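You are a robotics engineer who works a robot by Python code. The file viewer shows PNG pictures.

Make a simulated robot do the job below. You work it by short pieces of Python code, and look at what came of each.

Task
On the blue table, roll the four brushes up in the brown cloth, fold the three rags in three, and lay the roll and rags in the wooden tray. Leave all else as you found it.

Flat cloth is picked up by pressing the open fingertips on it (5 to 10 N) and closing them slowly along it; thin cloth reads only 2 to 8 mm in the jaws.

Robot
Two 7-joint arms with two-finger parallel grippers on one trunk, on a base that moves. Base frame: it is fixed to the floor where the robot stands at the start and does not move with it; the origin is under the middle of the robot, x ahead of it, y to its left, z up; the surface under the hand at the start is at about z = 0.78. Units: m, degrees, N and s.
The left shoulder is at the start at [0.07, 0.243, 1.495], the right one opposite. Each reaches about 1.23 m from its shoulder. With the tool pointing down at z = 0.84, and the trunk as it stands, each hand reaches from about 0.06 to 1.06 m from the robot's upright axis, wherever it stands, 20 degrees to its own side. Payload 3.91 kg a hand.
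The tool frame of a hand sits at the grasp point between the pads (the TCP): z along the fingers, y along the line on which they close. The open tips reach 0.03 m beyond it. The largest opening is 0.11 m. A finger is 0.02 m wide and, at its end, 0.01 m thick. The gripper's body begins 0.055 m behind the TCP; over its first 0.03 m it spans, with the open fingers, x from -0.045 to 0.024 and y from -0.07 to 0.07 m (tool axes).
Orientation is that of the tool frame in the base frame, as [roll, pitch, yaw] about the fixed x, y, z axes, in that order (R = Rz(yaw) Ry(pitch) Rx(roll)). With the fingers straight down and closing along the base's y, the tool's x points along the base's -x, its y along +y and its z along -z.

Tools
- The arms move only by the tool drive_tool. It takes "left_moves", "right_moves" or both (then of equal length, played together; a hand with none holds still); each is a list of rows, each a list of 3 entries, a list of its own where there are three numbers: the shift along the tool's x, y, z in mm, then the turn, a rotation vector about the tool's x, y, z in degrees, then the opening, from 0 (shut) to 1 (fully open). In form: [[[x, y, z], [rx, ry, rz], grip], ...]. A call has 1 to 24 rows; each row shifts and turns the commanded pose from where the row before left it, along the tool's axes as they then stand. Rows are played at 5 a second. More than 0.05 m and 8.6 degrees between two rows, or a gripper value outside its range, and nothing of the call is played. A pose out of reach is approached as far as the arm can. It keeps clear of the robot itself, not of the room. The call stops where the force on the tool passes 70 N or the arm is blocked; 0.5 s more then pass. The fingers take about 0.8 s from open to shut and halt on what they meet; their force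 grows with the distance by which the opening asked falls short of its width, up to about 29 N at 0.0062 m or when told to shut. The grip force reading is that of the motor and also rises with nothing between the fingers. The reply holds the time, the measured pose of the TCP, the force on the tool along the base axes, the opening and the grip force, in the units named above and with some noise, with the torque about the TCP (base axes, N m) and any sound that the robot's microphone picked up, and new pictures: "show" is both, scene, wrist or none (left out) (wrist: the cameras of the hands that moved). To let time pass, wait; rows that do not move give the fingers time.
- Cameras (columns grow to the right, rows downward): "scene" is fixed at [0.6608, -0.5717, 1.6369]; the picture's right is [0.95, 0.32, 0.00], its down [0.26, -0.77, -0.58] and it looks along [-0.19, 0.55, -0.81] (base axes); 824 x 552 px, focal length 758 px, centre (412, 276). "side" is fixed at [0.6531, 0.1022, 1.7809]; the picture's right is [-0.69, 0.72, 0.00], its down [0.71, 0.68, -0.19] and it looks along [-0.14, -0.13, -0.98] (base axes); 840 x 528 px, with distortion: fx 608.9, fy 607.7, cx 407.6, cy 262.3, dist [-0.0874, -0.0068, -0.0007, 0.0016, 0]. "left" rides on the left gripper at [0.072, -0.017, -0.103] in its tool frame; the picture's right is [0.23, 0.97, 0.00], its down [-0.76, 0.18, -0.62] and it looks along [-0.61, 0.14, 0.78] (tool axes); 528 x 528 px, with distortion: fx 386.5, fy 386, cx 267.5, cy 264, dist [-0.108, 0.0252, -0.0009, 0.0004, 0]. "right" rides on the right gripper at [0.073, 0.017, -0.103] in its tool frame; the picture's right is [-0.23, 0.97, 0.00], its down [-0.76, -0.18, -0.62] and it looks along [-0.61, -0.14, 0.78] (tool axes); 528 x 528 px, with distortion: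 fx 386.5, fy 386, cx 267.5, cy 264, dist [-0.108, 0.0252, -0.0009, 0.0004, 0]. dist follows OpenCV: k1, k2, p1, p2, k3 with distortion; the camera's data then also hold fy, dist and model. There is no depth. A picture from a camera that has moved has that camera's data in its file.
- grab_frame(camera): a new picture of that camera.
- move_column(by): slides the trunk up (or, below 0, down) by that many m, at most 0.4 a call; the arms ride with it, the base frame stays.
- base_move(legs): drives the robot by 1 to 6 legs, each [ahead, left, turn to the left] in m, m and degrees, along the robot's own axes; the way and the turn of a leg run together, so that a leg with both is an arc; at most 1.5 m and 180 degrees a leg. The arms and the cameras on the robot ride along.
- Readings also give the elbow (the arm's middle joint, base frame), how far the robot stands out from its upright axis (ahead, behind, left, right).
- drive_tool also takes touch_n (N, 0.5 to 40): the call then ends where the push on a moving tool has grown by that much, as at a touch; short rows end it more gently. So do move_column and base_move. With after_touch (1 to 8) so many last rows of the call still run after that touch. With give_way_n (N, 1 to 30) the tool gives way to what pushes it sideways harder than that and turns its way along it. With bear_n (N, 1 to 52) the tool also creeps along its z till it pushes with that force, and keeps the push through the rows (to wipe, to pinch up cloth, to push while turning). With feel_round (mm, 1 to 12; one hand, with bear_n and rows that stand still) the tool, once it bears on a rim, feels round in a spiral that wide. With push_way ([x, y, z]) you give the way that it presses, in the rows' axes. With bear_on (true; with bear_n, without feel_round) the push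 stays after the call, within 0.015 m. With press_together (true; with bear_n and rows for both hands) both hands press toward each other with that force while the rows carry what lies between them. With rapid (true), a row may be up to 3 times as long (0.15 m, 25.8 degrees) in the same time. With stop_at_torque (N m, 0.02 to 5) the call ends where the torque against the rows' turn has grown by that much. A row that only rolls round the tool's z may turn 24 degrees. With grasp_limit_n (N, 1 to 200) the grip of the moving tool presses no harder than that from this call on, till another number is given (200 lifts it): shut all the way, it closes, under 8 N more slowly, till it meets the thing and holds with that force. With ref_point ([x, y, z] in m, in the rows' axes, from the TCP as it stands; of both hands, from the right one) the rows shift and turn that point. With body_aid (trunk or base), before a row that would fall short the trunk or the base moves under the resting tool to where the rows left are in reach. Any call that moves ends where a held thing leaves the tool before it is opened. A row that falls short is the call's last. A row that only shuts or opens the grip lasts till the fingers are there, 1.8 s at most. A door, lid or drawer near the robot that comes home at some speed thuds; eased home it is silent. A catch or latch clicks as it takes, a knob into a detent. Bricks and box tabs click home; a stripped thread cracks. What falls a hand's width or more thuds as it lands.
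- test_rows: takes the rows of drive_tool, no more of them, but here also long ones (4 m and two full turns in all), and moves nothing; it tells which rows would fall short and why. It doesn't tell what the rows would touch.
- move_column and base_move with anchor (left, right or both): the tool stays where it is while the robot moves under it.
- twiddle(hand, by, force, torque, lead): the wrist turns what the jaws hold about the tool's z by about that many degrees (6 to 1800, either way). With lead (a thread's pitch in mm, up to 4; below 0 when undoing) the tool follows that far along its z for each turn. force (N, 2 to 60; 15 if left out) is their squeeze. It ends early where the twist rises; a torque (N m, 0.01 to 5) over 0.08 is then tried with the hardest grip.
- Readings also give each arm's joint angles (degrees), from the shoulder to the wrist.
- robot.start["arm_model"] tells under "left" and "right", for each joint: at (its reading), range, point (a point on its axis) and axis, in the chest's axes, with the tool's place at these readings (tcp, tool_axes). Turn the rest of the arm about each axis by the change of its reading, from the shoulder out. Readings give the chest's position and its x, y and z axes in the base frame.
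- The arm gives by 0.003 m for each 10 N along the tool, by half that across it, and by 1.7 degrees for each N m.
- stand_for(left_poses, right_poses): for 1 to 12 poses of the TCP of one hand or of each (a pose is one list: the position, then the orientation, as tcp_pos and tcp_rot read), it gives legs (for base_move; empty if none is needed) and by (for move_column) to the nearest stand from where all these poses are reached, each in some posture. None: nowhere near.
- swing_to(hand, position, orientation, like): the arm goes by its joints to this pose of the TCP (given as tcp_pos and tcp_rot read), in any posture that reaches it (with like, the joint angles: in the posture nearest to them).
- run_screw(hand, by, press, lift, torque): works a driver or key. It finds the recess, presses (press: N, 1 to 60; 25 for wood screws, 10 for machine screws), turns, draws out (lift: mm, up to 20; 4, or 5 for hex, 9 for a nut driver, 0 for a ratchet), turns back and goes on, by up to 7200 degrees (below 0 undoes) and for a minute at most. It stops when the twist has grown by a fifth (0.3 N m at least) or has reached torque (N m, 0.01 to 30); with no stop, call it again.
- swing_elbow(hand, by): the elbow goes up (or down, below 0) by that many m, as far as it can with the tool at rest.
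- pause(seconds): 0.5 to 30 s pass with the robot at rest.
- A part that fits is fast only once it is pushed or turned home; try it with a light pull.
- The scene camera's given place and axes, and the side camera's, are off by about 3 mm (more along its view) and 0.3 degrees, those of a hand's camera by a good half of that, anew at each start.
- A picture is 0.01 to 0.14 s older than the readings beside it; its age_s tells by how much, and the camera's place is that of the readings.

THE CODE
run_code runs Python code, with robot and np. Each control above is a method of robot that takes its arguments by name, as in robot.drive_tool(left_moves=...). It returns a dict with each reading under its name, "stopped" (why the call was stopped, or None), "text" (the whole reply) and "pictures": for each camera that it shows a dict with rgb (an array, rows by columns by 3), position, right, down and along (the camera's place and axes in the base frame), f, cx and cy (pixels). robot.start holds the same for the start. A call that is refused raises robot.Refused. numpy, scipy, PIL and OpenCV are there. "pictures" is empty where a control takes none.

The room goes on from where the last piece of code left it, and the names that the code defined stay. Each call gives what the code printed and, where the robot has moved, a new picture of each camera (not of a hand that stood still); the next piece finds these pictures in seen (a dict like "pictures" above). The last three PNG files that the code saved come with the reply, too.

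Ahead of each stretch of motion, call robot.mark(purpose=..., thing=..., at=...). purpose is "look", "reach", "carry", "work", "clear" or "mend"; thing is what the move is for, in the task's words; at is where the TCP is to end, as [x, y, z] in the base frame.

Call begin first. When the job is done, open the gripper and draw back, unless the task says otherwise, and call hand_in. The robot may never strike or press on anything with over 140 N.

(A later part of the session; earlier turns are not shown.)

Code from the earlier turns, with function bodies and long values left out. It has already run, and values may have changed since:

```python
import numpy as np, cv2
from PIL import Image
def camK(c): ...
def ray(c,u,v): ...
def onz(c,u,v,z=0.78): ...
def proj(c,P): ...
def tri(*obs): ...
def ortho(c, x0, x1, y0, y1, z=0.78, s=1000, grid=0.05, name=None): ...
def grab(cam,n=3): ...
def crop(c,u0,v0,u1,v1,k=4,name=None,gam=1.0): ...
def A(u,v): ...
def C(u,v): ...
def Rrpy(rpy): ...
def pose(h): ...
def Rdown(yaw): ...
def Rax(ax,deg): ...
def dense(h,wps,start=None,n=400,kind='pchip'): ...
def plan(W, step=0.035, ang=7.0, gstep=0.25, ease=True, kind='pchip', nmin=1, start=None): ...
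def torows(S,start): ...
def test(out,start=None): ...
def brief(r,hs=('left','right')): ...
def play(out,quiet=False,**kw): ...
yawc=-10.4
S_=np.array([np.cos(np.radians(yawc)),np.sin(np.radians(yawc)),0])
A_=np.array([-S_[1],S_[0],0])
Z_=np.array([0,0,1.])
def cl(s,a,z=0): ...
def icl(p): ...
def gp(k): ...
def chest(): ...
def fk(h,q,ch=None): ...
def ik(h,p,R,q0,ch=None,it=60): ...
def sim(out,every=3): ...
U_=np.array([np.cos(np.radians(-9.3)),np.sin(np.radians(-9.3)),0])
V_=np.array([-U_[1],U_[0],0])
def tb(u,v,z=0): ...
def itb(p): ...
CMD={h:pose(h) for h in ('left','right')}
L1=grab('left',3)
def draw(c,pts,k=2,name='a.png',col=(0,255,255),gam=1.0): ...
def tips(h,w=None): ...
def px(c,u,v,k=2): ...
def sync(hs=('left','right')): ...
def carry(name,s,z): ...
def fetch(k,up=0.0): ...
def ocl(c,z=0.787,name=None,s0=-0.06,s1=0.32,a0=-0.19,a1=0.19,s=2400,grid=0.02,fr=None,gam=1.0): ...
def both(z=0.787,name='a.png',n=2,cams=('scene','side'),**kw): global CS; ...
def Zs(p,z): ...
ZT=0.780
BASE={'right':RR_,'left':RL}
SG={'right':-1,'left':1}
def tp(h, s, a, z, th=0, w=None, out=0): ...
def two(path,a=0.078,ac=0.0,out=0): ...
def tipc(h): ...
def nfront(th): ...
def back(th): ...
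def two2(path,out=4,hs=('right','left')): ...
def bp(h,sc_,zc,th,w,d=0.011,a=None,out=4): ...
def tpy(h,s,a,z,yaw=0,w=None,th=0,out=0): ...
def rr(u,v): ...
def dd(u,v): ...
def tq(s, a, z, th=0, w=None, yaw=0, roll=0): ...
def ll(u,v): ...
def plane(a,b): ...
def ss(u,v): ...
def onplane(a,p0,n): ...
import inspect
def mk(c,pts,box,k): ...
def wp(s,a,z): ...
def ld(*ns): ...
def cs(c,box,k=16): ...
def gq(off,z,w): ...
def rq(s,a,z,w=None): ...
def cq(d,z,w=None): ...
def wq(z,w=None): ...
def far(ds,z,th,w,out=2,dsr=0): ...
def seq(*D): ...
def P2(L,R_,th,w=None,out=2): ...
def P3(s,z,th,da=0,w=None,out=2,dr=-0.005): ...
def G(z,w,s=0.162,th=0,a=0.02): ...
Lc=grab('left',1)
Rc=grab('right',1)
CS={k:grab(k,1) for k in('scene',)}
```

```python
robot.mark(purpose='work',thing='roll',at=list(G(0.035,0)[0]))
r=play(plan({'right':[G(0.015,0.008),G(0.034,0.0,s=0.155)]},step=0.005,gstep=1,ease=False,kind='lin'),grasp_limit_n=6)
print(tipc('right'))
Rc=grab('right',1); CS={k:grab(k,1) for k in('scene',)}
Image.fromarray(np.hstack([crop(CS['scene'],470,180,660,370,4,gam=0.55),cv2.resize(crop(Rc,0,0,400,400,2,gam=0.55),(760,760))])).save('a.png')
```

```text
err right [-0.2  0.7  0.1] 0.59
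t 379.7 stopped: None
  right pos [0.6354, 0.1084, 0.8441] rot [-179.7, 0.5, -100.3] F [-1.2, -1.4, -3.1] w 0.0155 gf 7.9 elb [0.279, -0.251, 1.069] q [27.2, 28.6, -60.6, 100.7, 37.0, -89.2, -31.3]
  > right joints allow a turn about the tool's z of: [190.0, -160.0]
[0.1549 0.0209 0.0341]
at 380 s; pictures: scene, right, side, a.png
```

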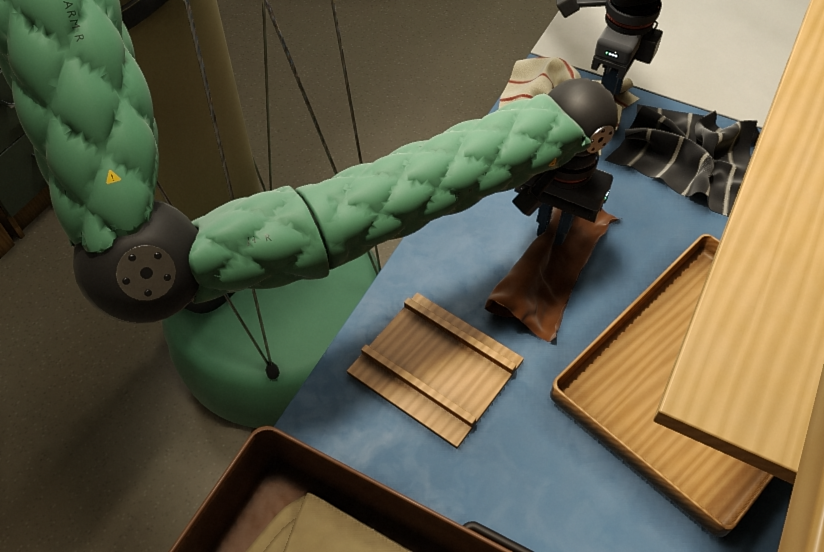

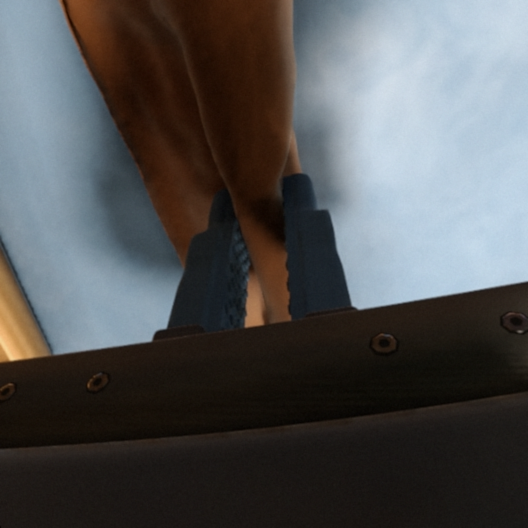

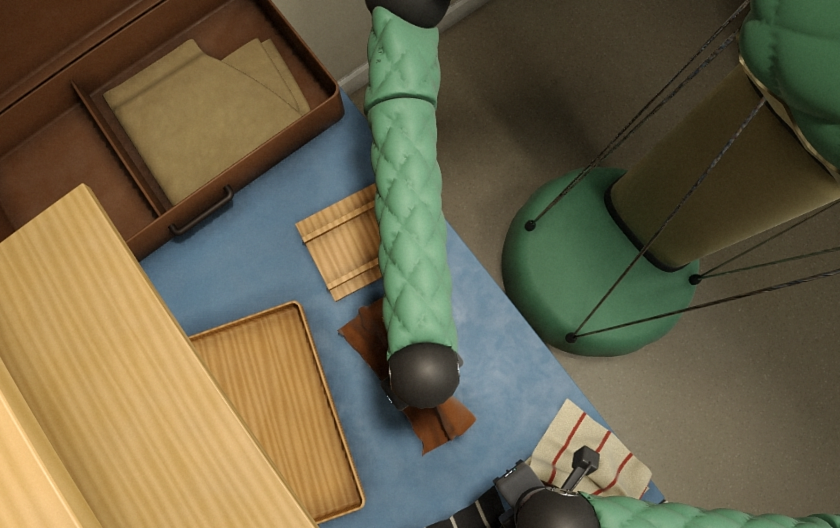

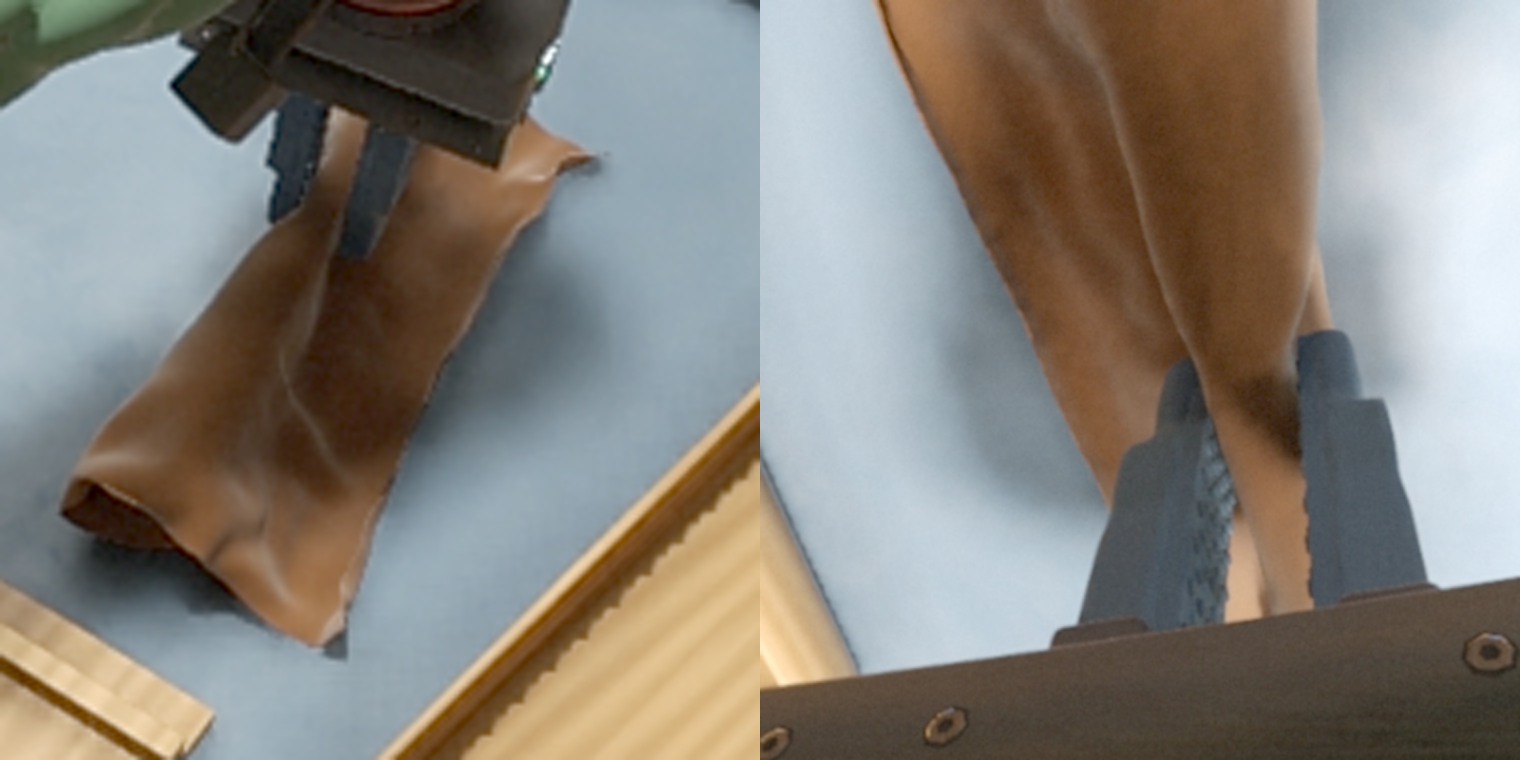

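```python
def GY(s,a,z,th,yaw,w=None): return tpy('right',s,a,z,yaw=yaw,th=th,w=w)
W=[GY(0.162,0.027,0.068,20,-8),GY(0.176,0.04,0.078,40,-17)]
out=plan({'right':W},step=0.014,ang=5.5); sim(out,4)
robot.mark(purpose='work',thing='roll',at=list(W[-1][0]))
r=play(out)
Rc=grab('right',1); CS={k:grab(k,1) for k in('scene','side')}
Image.fromarray(np.hstack([crop(CS['scene'],470,170,680,380,3.6,gam=0.55),crop(CS['side'],300,280,510,490,3.6,gam=0.55)])).save('a.png')
```

```text
right 0 elb [ 0.288 -0.243  1.07 ] wr [0.646 0.106 1.04 ] q [ 28.  28. -60.  98.  40. -91. -32.] 0.0
right 4 elb [ 0.319 -0.212  1.069] wr [0.72  0.088 1.054] q [  30.   23.  -54.   91.   56. -102.  -29.] 0.0
right 8 elb [ 0.341 -0.176  1.064] wr [0.78  0.061 1.03 ] q [  31.   19.  -48.   80.   68. -109.  -27.] 0.0
right 9 elb [ 0.343 -0.173  1.064] wr [0.785 0.058 1.026] q [  31.   18.  -48.   79.   70. -110.  -27.] 0.0001
  err right [0.2 1.  0.2] 0.44
t 382.2 stopped: None
  right pos [0.6771, 0.1157, 0.8812] rot [140.3, 0.1, -117.1] F [-1.4, -1.0, -3.3] w 0.0155 gf 7.3 elb [0.365, -0.216, 1.099] q [36.6, 23.1, -58.6, 80.9, 78.3, -102.4, -23.6]
  > right joints allow a turn about the tool's z of: [200.0, -140.0]
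at 383 s; pictures: scene, right, side, a.png
```

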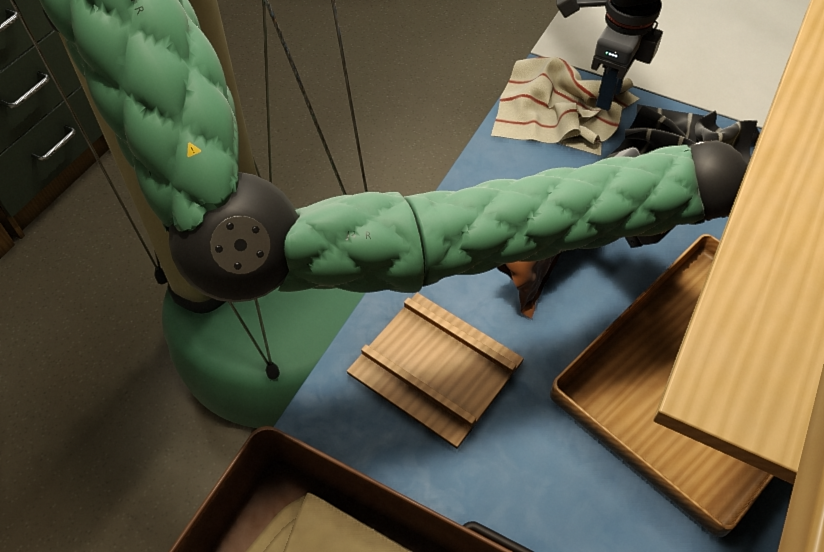

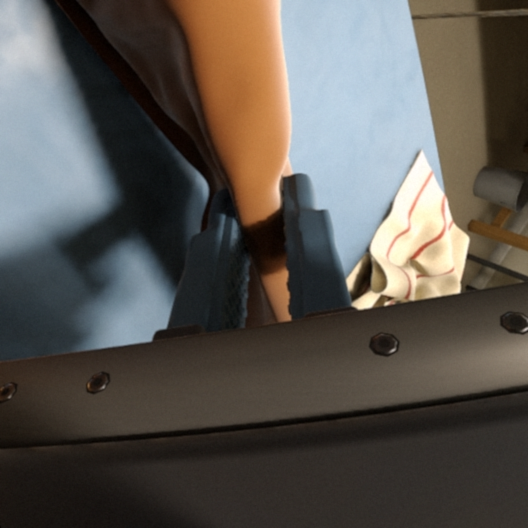

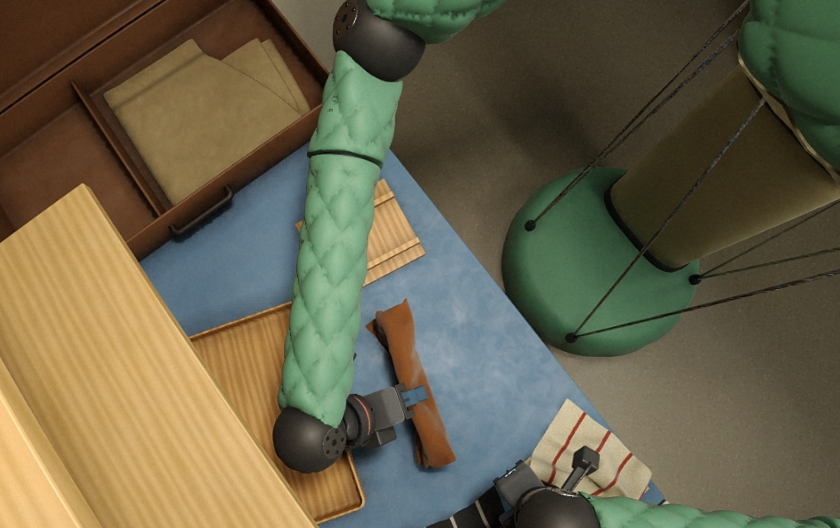

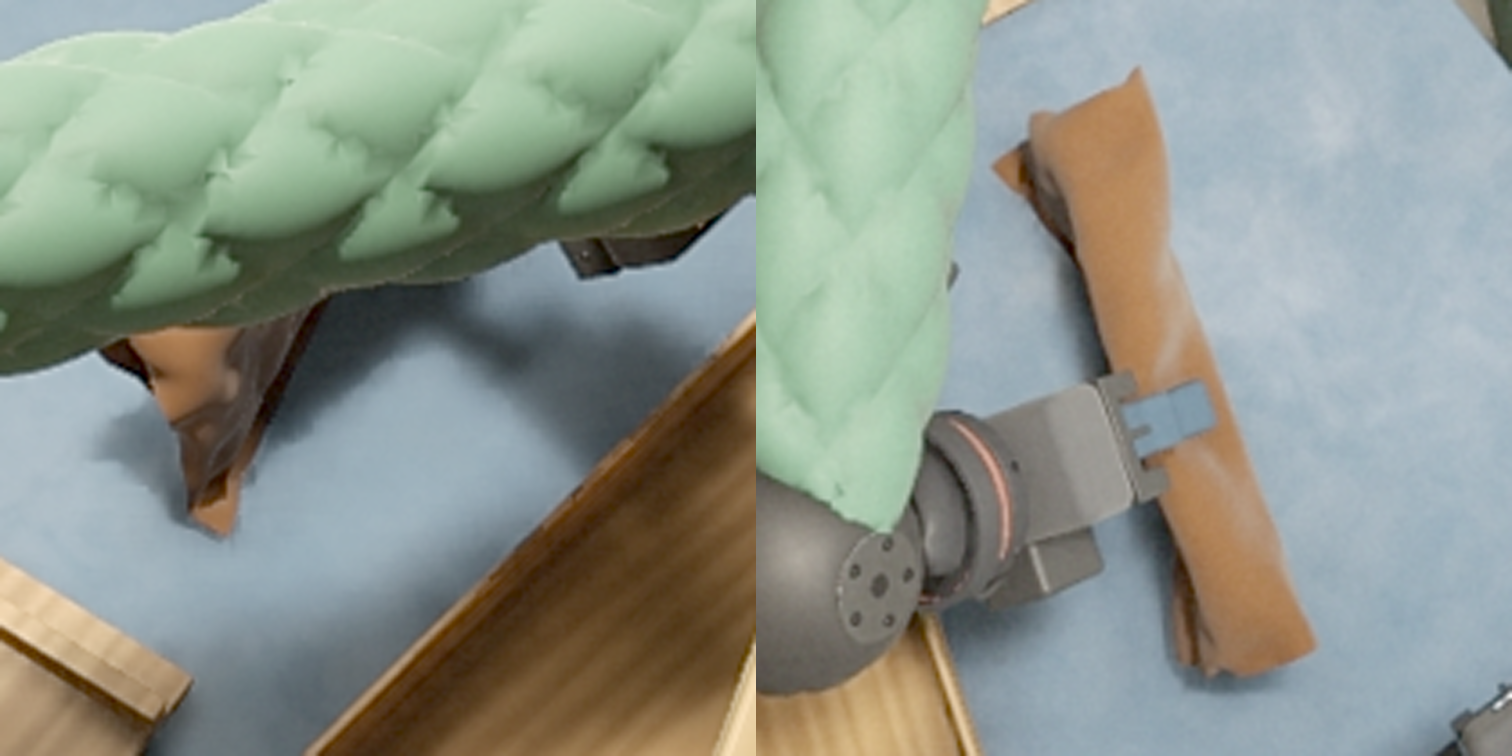

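```python
def GD(d,z,th,w=None): return GY(0.176+0.956*d,0.04-0.292*d,z,th,-17,w)
W=[GD(0.025,0.074,40),GD(0.05,0.061,37),GD(0.072,0.045,28),GD(0.087,0.031,10)]
out=plan({'right':W},step=0.010,ang=5)
robot.mark(purpose='work',thing='roll',at=list(W[-1][0]))
r=play(out)
Rc=grab('right',1); CS={k:grab(k,1) for k in('scene','side')}
Image.fromarray(np.hstack([crop(CS['scene'],490,170,700,380,3.6,gam=0.55),crop(CS['side'],280,280,490,490,3.6,gam=0.55)])).save('a.png')
```

```text
err right [-0.2  0.2  0.6] 0.35
t 385.8 stopped: None
  right pos [0.7415, 0.0814, 0.8411] rot [170.2, 0.2, -117.2] F [-1.6, -1.3, -2.9] w 0.0155 gf 7.6 elb [0.371, -0.235, 1.115] q [38.8, 25.3, -64.0, 83.2, 54.3, -87.0, -22.8]
  > right joints allow a turn about the tool's z of: [230.0, -150.0]
at 386 s; pictures: scene, right, side, a.png
```

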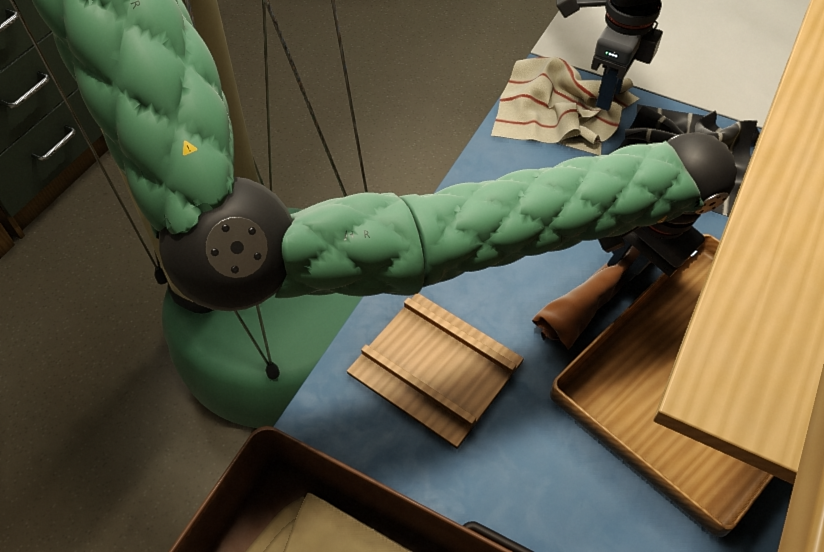

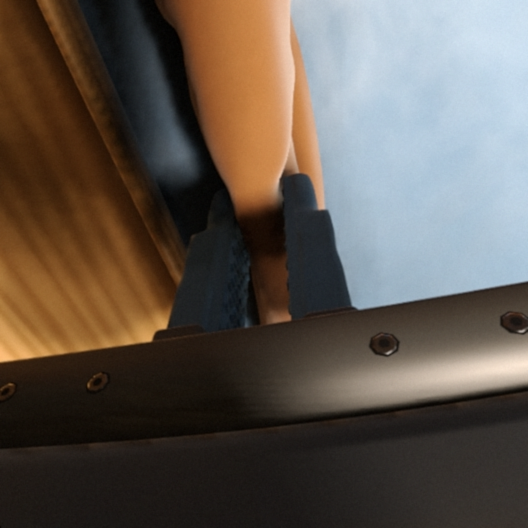

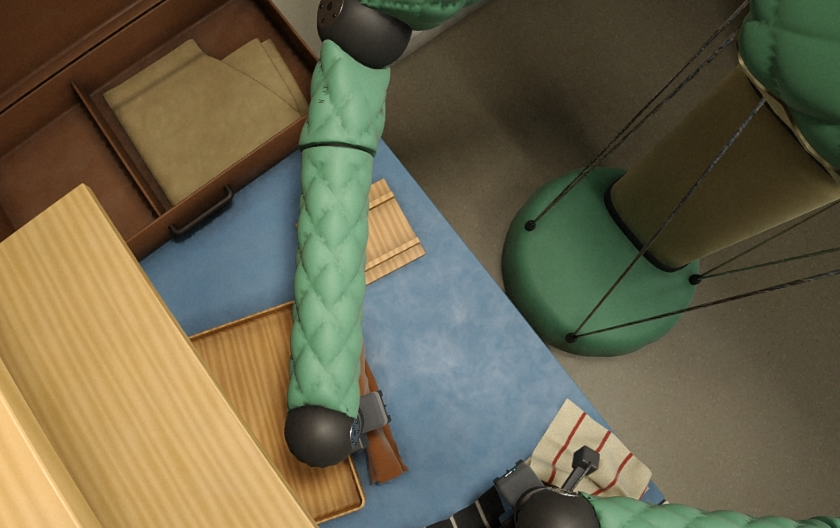

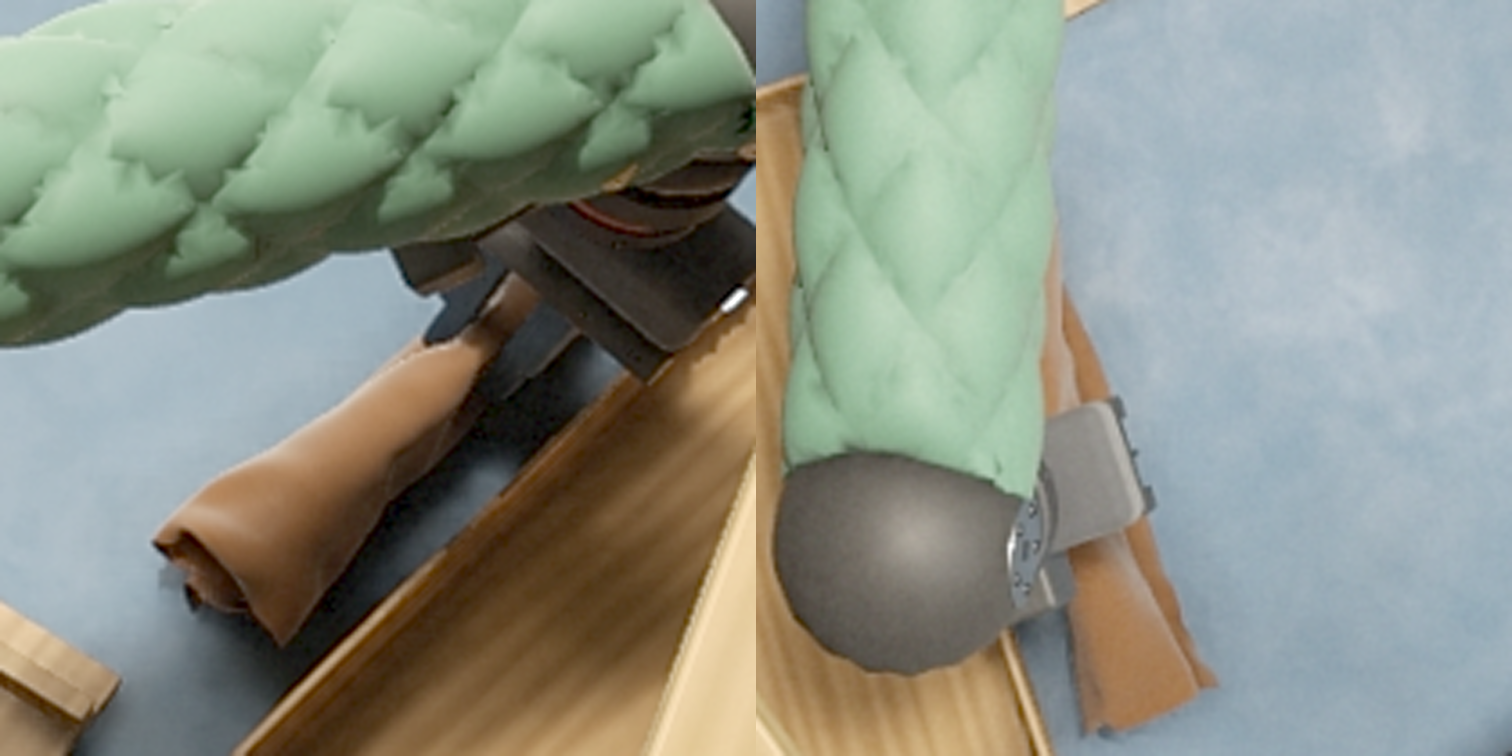

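```python
W=[GD(0.086,0.0245,0),GD(0.079,0.020,-16),GD(0.071,0.017,-28)]
out=plan({'right':W},step=0.005,ang=5)
robot.mark(purpose='work',thing='roll',at=list(W[-1][0]))
r=play(out,touch_n=4); print(tipc('right'))
Rc=grab('right',1); CS={k:grab(k,1) for k in('scene','side')}
Image.fromarray(np.hstack([crop(CS['scene'],490,170,700,380,3.6,gam=0.55),crop(CS['side'],280,280,490,490,3.6,gam=0.55)])).save('a.png')
```

```text
err right [0.8 0.5 1.7] 0.66
t 388.6 stopped: stopped in row 10 (right hand): the force on the tool changed by as much as was asked; the commanded pose now lies on the row's line, as far along as the tool got
  right pos [0.7111, 0.0979, 0.8252] rot [-152.6, 0.2, -117.2] F [0.8, -0.7, 3.1] w 0.0155 gf 7.2 elb [0.328, -0.253, 1.097] q [34.7, 28.3, -74.2, 96.1, 13.3, -79.1, -2.4]
  > right joints allow a turn about the tool's z of: [190.0, -220.0]
  > stopped in row 10 (right hand): the force on the tool changed by as much as was asked; the commanded pose now lies on the row's line, as far along as the tool got
[0.2443 0.0201 0.0186]
at 389 s; pictures: scene, right, side, a.png
```

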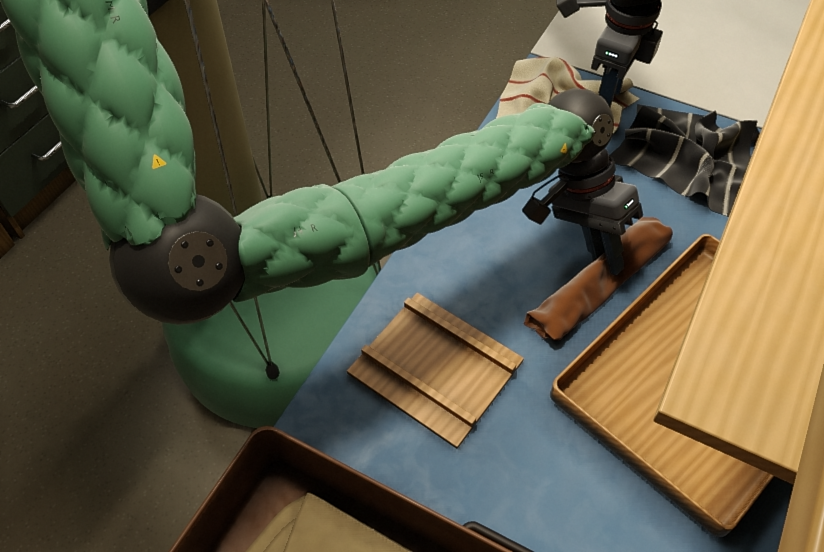

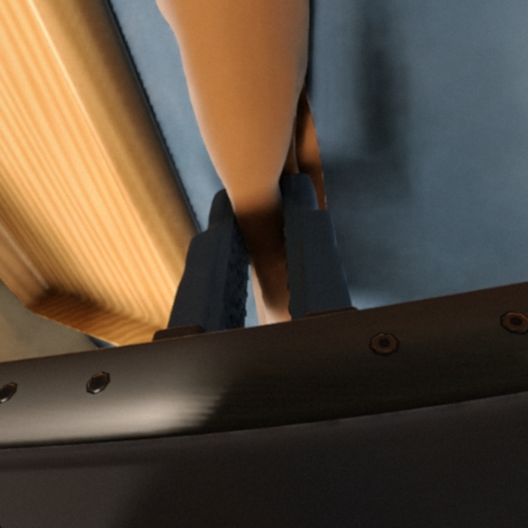

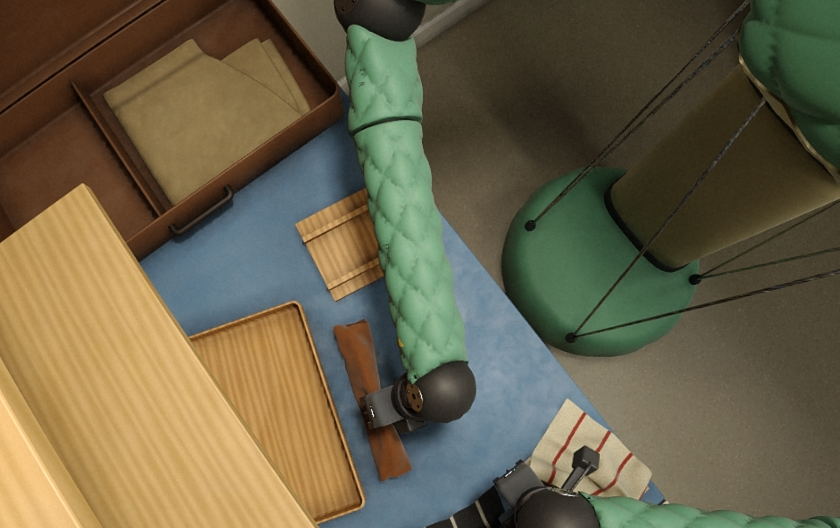

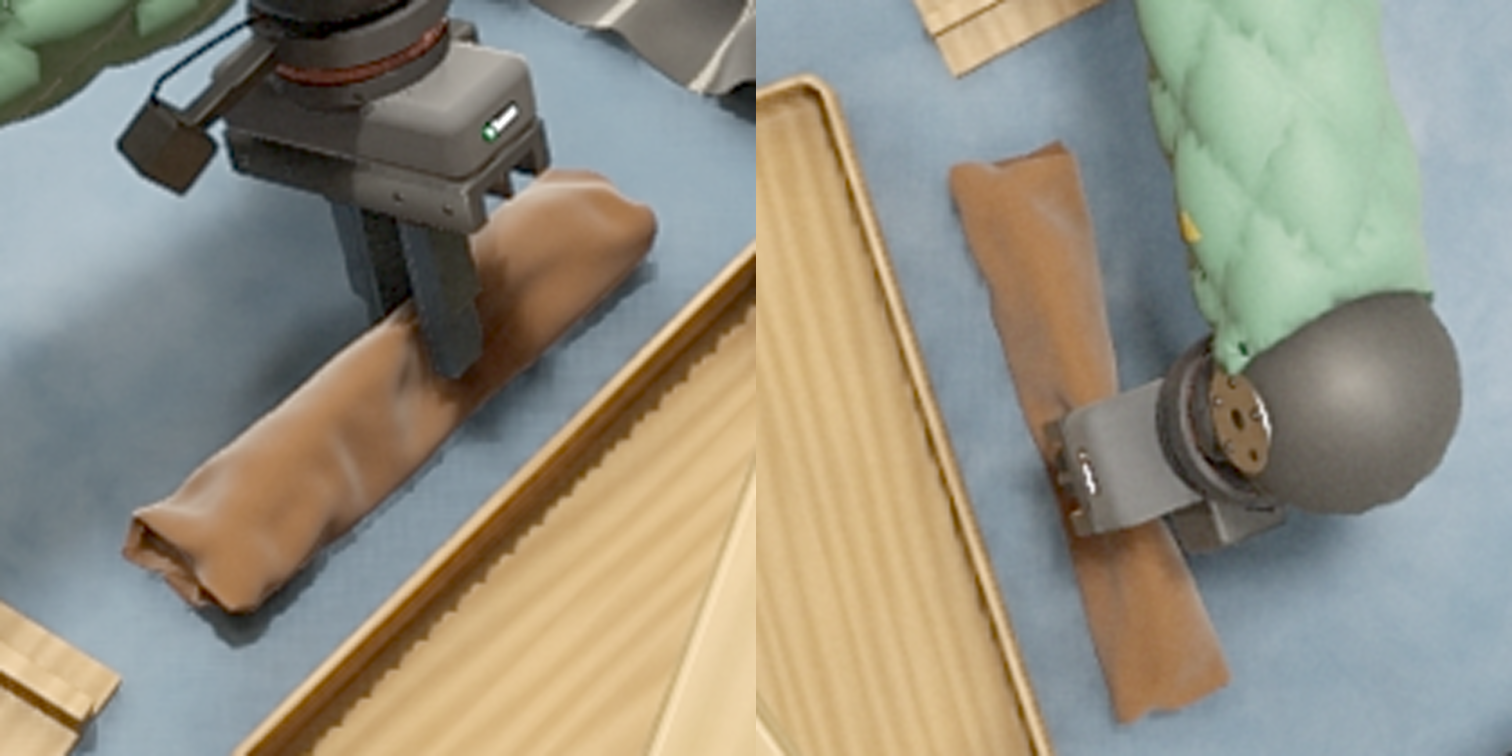

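```python
sync(('right',))
robot.mark(purpose='clear',thing='roll',at=list(GD(0.02,0.09,-20)[0]))
r=play(plan({'right':[GD(0.070,0.0205,-28,0.022),GD(0.066,0.023,-28,0.040)]},step=0.005,gstep=0.07,ease=False,start={'right':CMD['right']}),quiet=True)
r=play(plan({'right':[GD(0.048,0.058,-26,0.042),GY(0.16,0.03,0.10,-14,-20,0.04)]},step=0.02))
Rc=grab('right',1); CS={k:grab(k,1) for k in('scene','side')}
Image.fromarray(np.hstack([crop(CS['scene'],490,170,700,380,3.6,gam=0.55),crop(CS['side'],280,280,490,490,3.6,gam=0.55)])).save('a.png')
```

```text
err right [ 0.8 -0.2  0.2] 0.5
t 392.6 stopped: None
  right pos [0.6368, 0.1201, 0.9093] rot [-166.5, 0.0, -120.4] F [0.4, 0.0, 0.4] w 0.0415 gf 0.1 elb [0.311, -0.272, 1.1] q [33.2, 30.7, -68.5, 109.4, 28.0, -92.6, -1.4]
  > right joints allow a turn about the tool's z of: [190.0, -220.0]
at 393 s; pictures: scene, right, side, a.png
```

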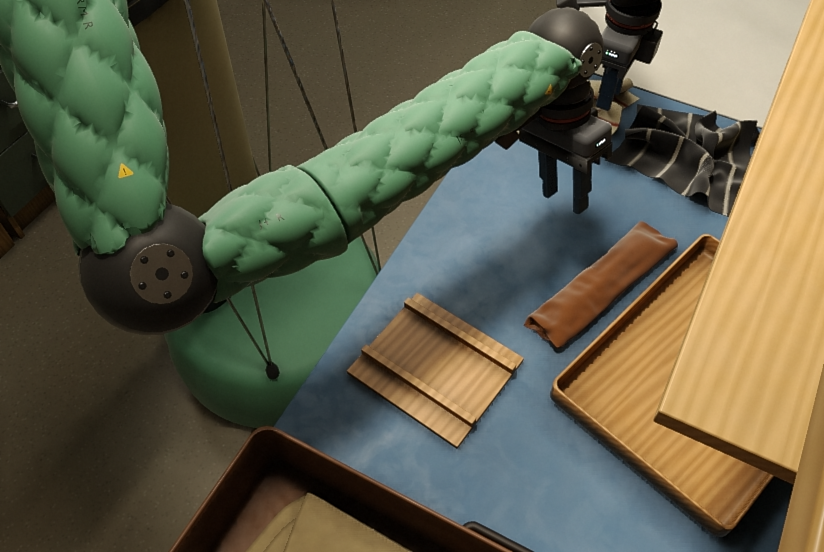

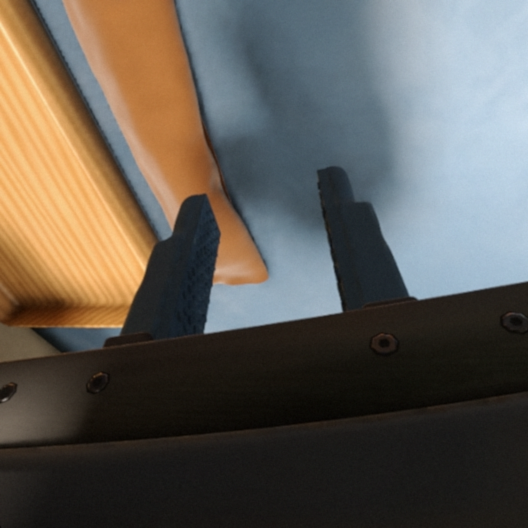

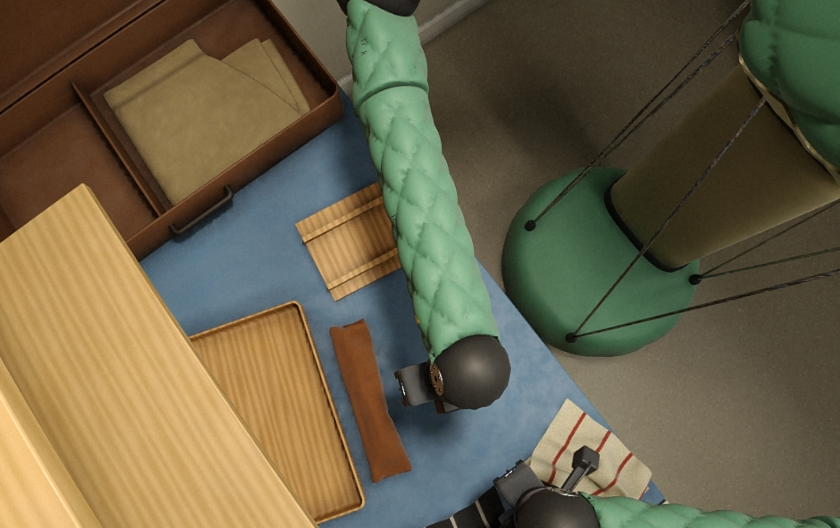

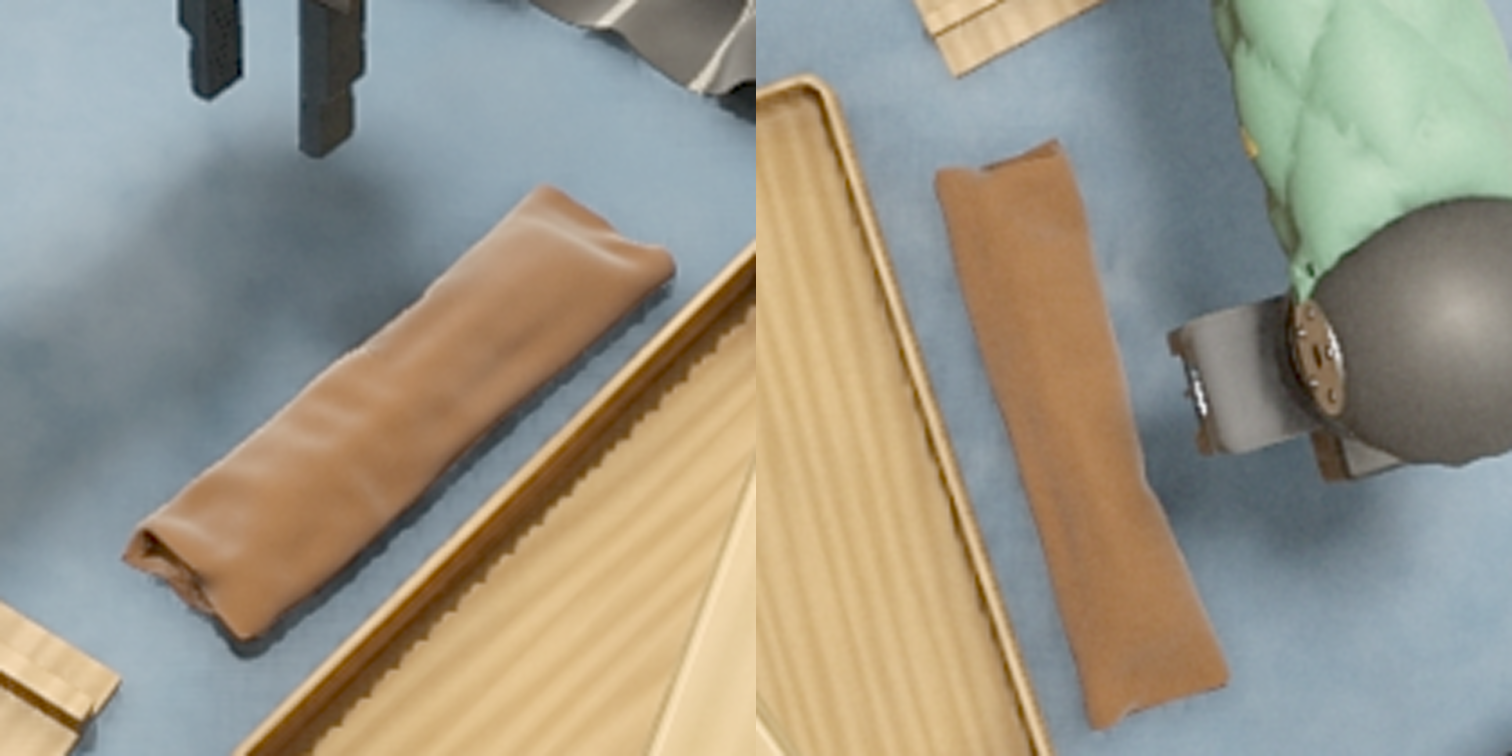

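```python
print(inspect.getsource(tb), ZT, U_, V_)
sd0=ld('000_side'); sc0=ld('000_scene','001_scene'); Lc=grab('left',2)
sdx=ld('384_scene')
kw=dict(s0=0.38,s1=1.1,a0=0.2,a1=0.66,s=1400,grid=0.05,fr=tb,gam=0.7)
Image.fromarray(np.hstack([ocl(c,0.785,**kw) for c in (sc0,sd0,Lc)])).save('a.png')
Image.fromarray(np.hstack([L1['rgb'],Lc['rgb']])).save('b.png')
```

```text
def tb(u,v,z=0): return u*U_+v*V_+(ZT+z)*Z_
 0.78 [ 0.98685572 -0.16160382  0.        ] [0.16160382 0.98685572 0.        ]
at 393 s; pictures: a.png, b.png
```

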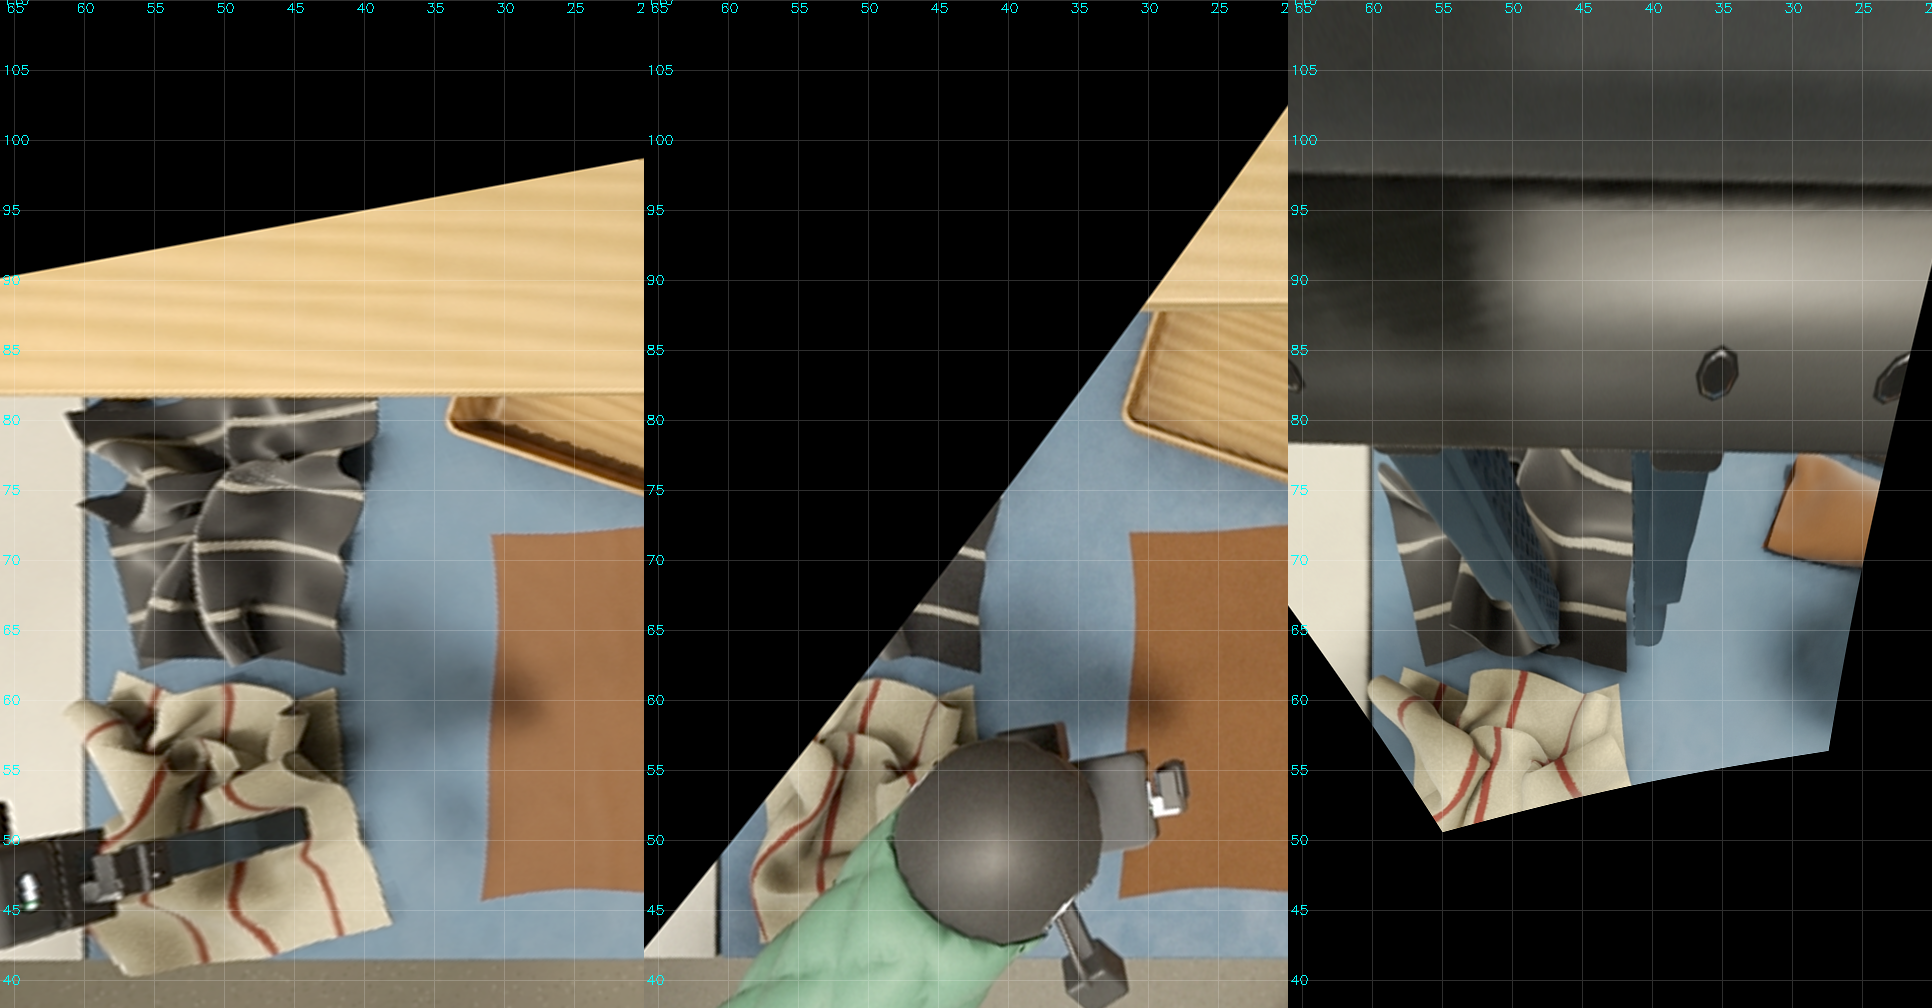

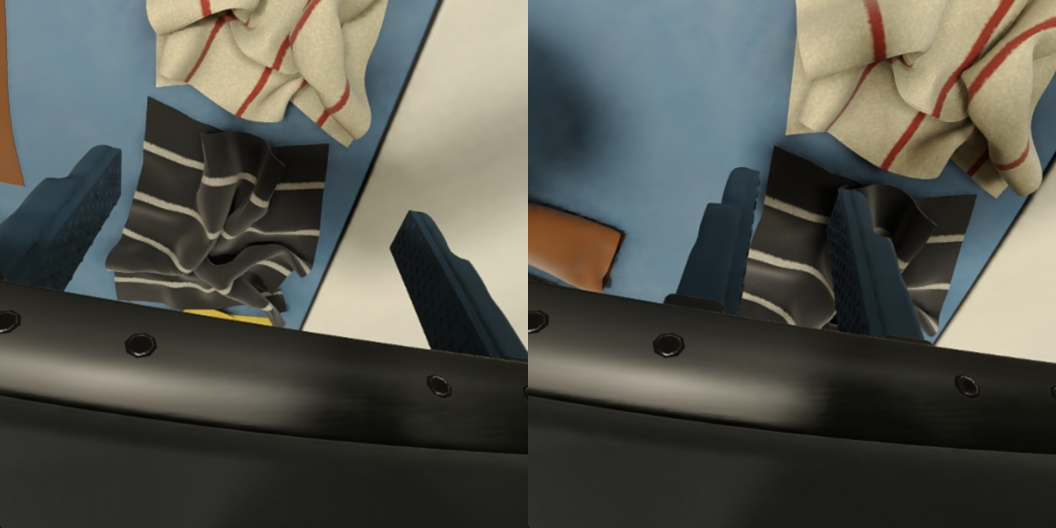

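```python
YT=np.degrees(np.arctan2(U_[1],U_[0]))-yawc
def RT(h,yaw=0,th=0,out=0): return Rax(Z_,yaw+YT)*Rax(A_,th)*Rax(S_,-SG[h]*out)*BASE[h]
def tt(h,u,v,z,yaw=0,w=None,th=0,out=0):
    R=RT(h,yaw,th,out); return (tb(u,v,z)-R.apply([0,0,0.03]),R,w)
def tipt(h):
    p,R=pose(h); q=p+R.apply([0,0,0.03]); return np.array([q@U_,q@V_,q[2]-ZT]).round(4)
print(YT,tipt('left'),tipt('right'))
sync()
Wl=[tt('left',0.60,0.44,0.085,yaw=35,w=0.012),tt('left',0.60,0.436,0.045,yaw=-15,w=0.0)]
Wr=[tt('right',0.50,0.31,0.085,yaw=-20,w=0.015,th=-6),tt('right',0.452,0.397,0.04,yaw=-20,w=0.0,th=-2)]
out=plan({'left':Wl,'right':Wr},step=0.03,ang=8); sim(out,5)
robot.mark(purpose='reach',thing='beige rag',at=list(Wr[-1][0]))
r=play(out)
Lc=grab('left',1); Rc=grab('right',1); CS={k:grab(k,1) for k in('scene',)}
kw=dict(s0=0.38,s1=0.66,a0=0.34,a1=0.62,s=2300,grid=0.02,fr=tb,gam=0.8)
Image.fromarray(np.hstack([ocl(c,0.783,**kw) for c in (Lc,Rc,CS['scene'])])).save('a.png')
```

```text
1.0999999999999996 [0.5991 0.4279 0.1077] [0.6156 0.2189 0.1001]
left 0 elb [0.368 0.73  1.06 ] wr [0.661 0.327 1.107] q [ 19.  32. -44. 109.  37. -99.  42.] 0.0
left 5 elb [0.401 0.763 1.098] wr [0.663 0.337 1.091] q [ 25.  37. -53. 108.  42. -92.   9.] 0.0
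left 10 elb [0.429 0.775 1.126] wr [0.663 0.337 1.067] q [ 30.  40. -62. 106.  44. -86. -26.] 0.0
left 14 elb [0.445 0.775 1.138] wr [0.663 0.333 1.045] q [ 33.  40. -68. 104.  46. -82. -47.] 0.0
right 0 elb [ 0.312 -0.266  1.097] wr [0.591 0.15  1.094] q [ 33.  30. -69. 109.  29. -93.  -1.] 0.0001
right 5 elb [ 0.298 -0.225  1.064] wr [0.533 0.216 1.088] q [ 29.  26. -71. 112.  29. -97.   3.] 0.0
right 10 elb [ 0.296 -0.17   1.037] wr [0.508 0.282 1.066] q [ 27.  20. -73. 109.  28. -97.   6.] 0.0
right 14 elb [ 0.295 -0.132  1.023] wr [0.504 0.322 1.04 ] q [ 26.  16. -75. 104.  27. -96.   7.] 0.0
  err left [0.1 0.3 1.8] 0.25
  err right [ 0.7  0.2 -0.8] 0.17
t 396.5 stopped: None
  left pos [0.6627, 0.3336, 0.8568] rot [-179.8, 0.1, 65.6] F [-0.5, 0.1, 0.5] w 0.0 gf 20.2 elb [0.442, 0.777, 1.138] q [32.4, 40.5, -67.4, 105.2, 45.1, -83.0, -46.9]
  right pos [0.51, 0.3194, 0.8492] rot [-177.9, 0.1, -119.4] F [0.4, -0.2, 0.6] w 0.0 gf 4.3 elb [0.296, -0.137, 1.024] q [25.8, 16.0, -75.4, 105.4, 26.7, -95.9, 7.5]
  > left joints allow a turn about the tool's z of: [140.0, -200.0]
  > right joints allow a turn about the tool's z of: [150.0, -230.0]
at 397 s; pictures: scene, right, left, side, a.png
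```

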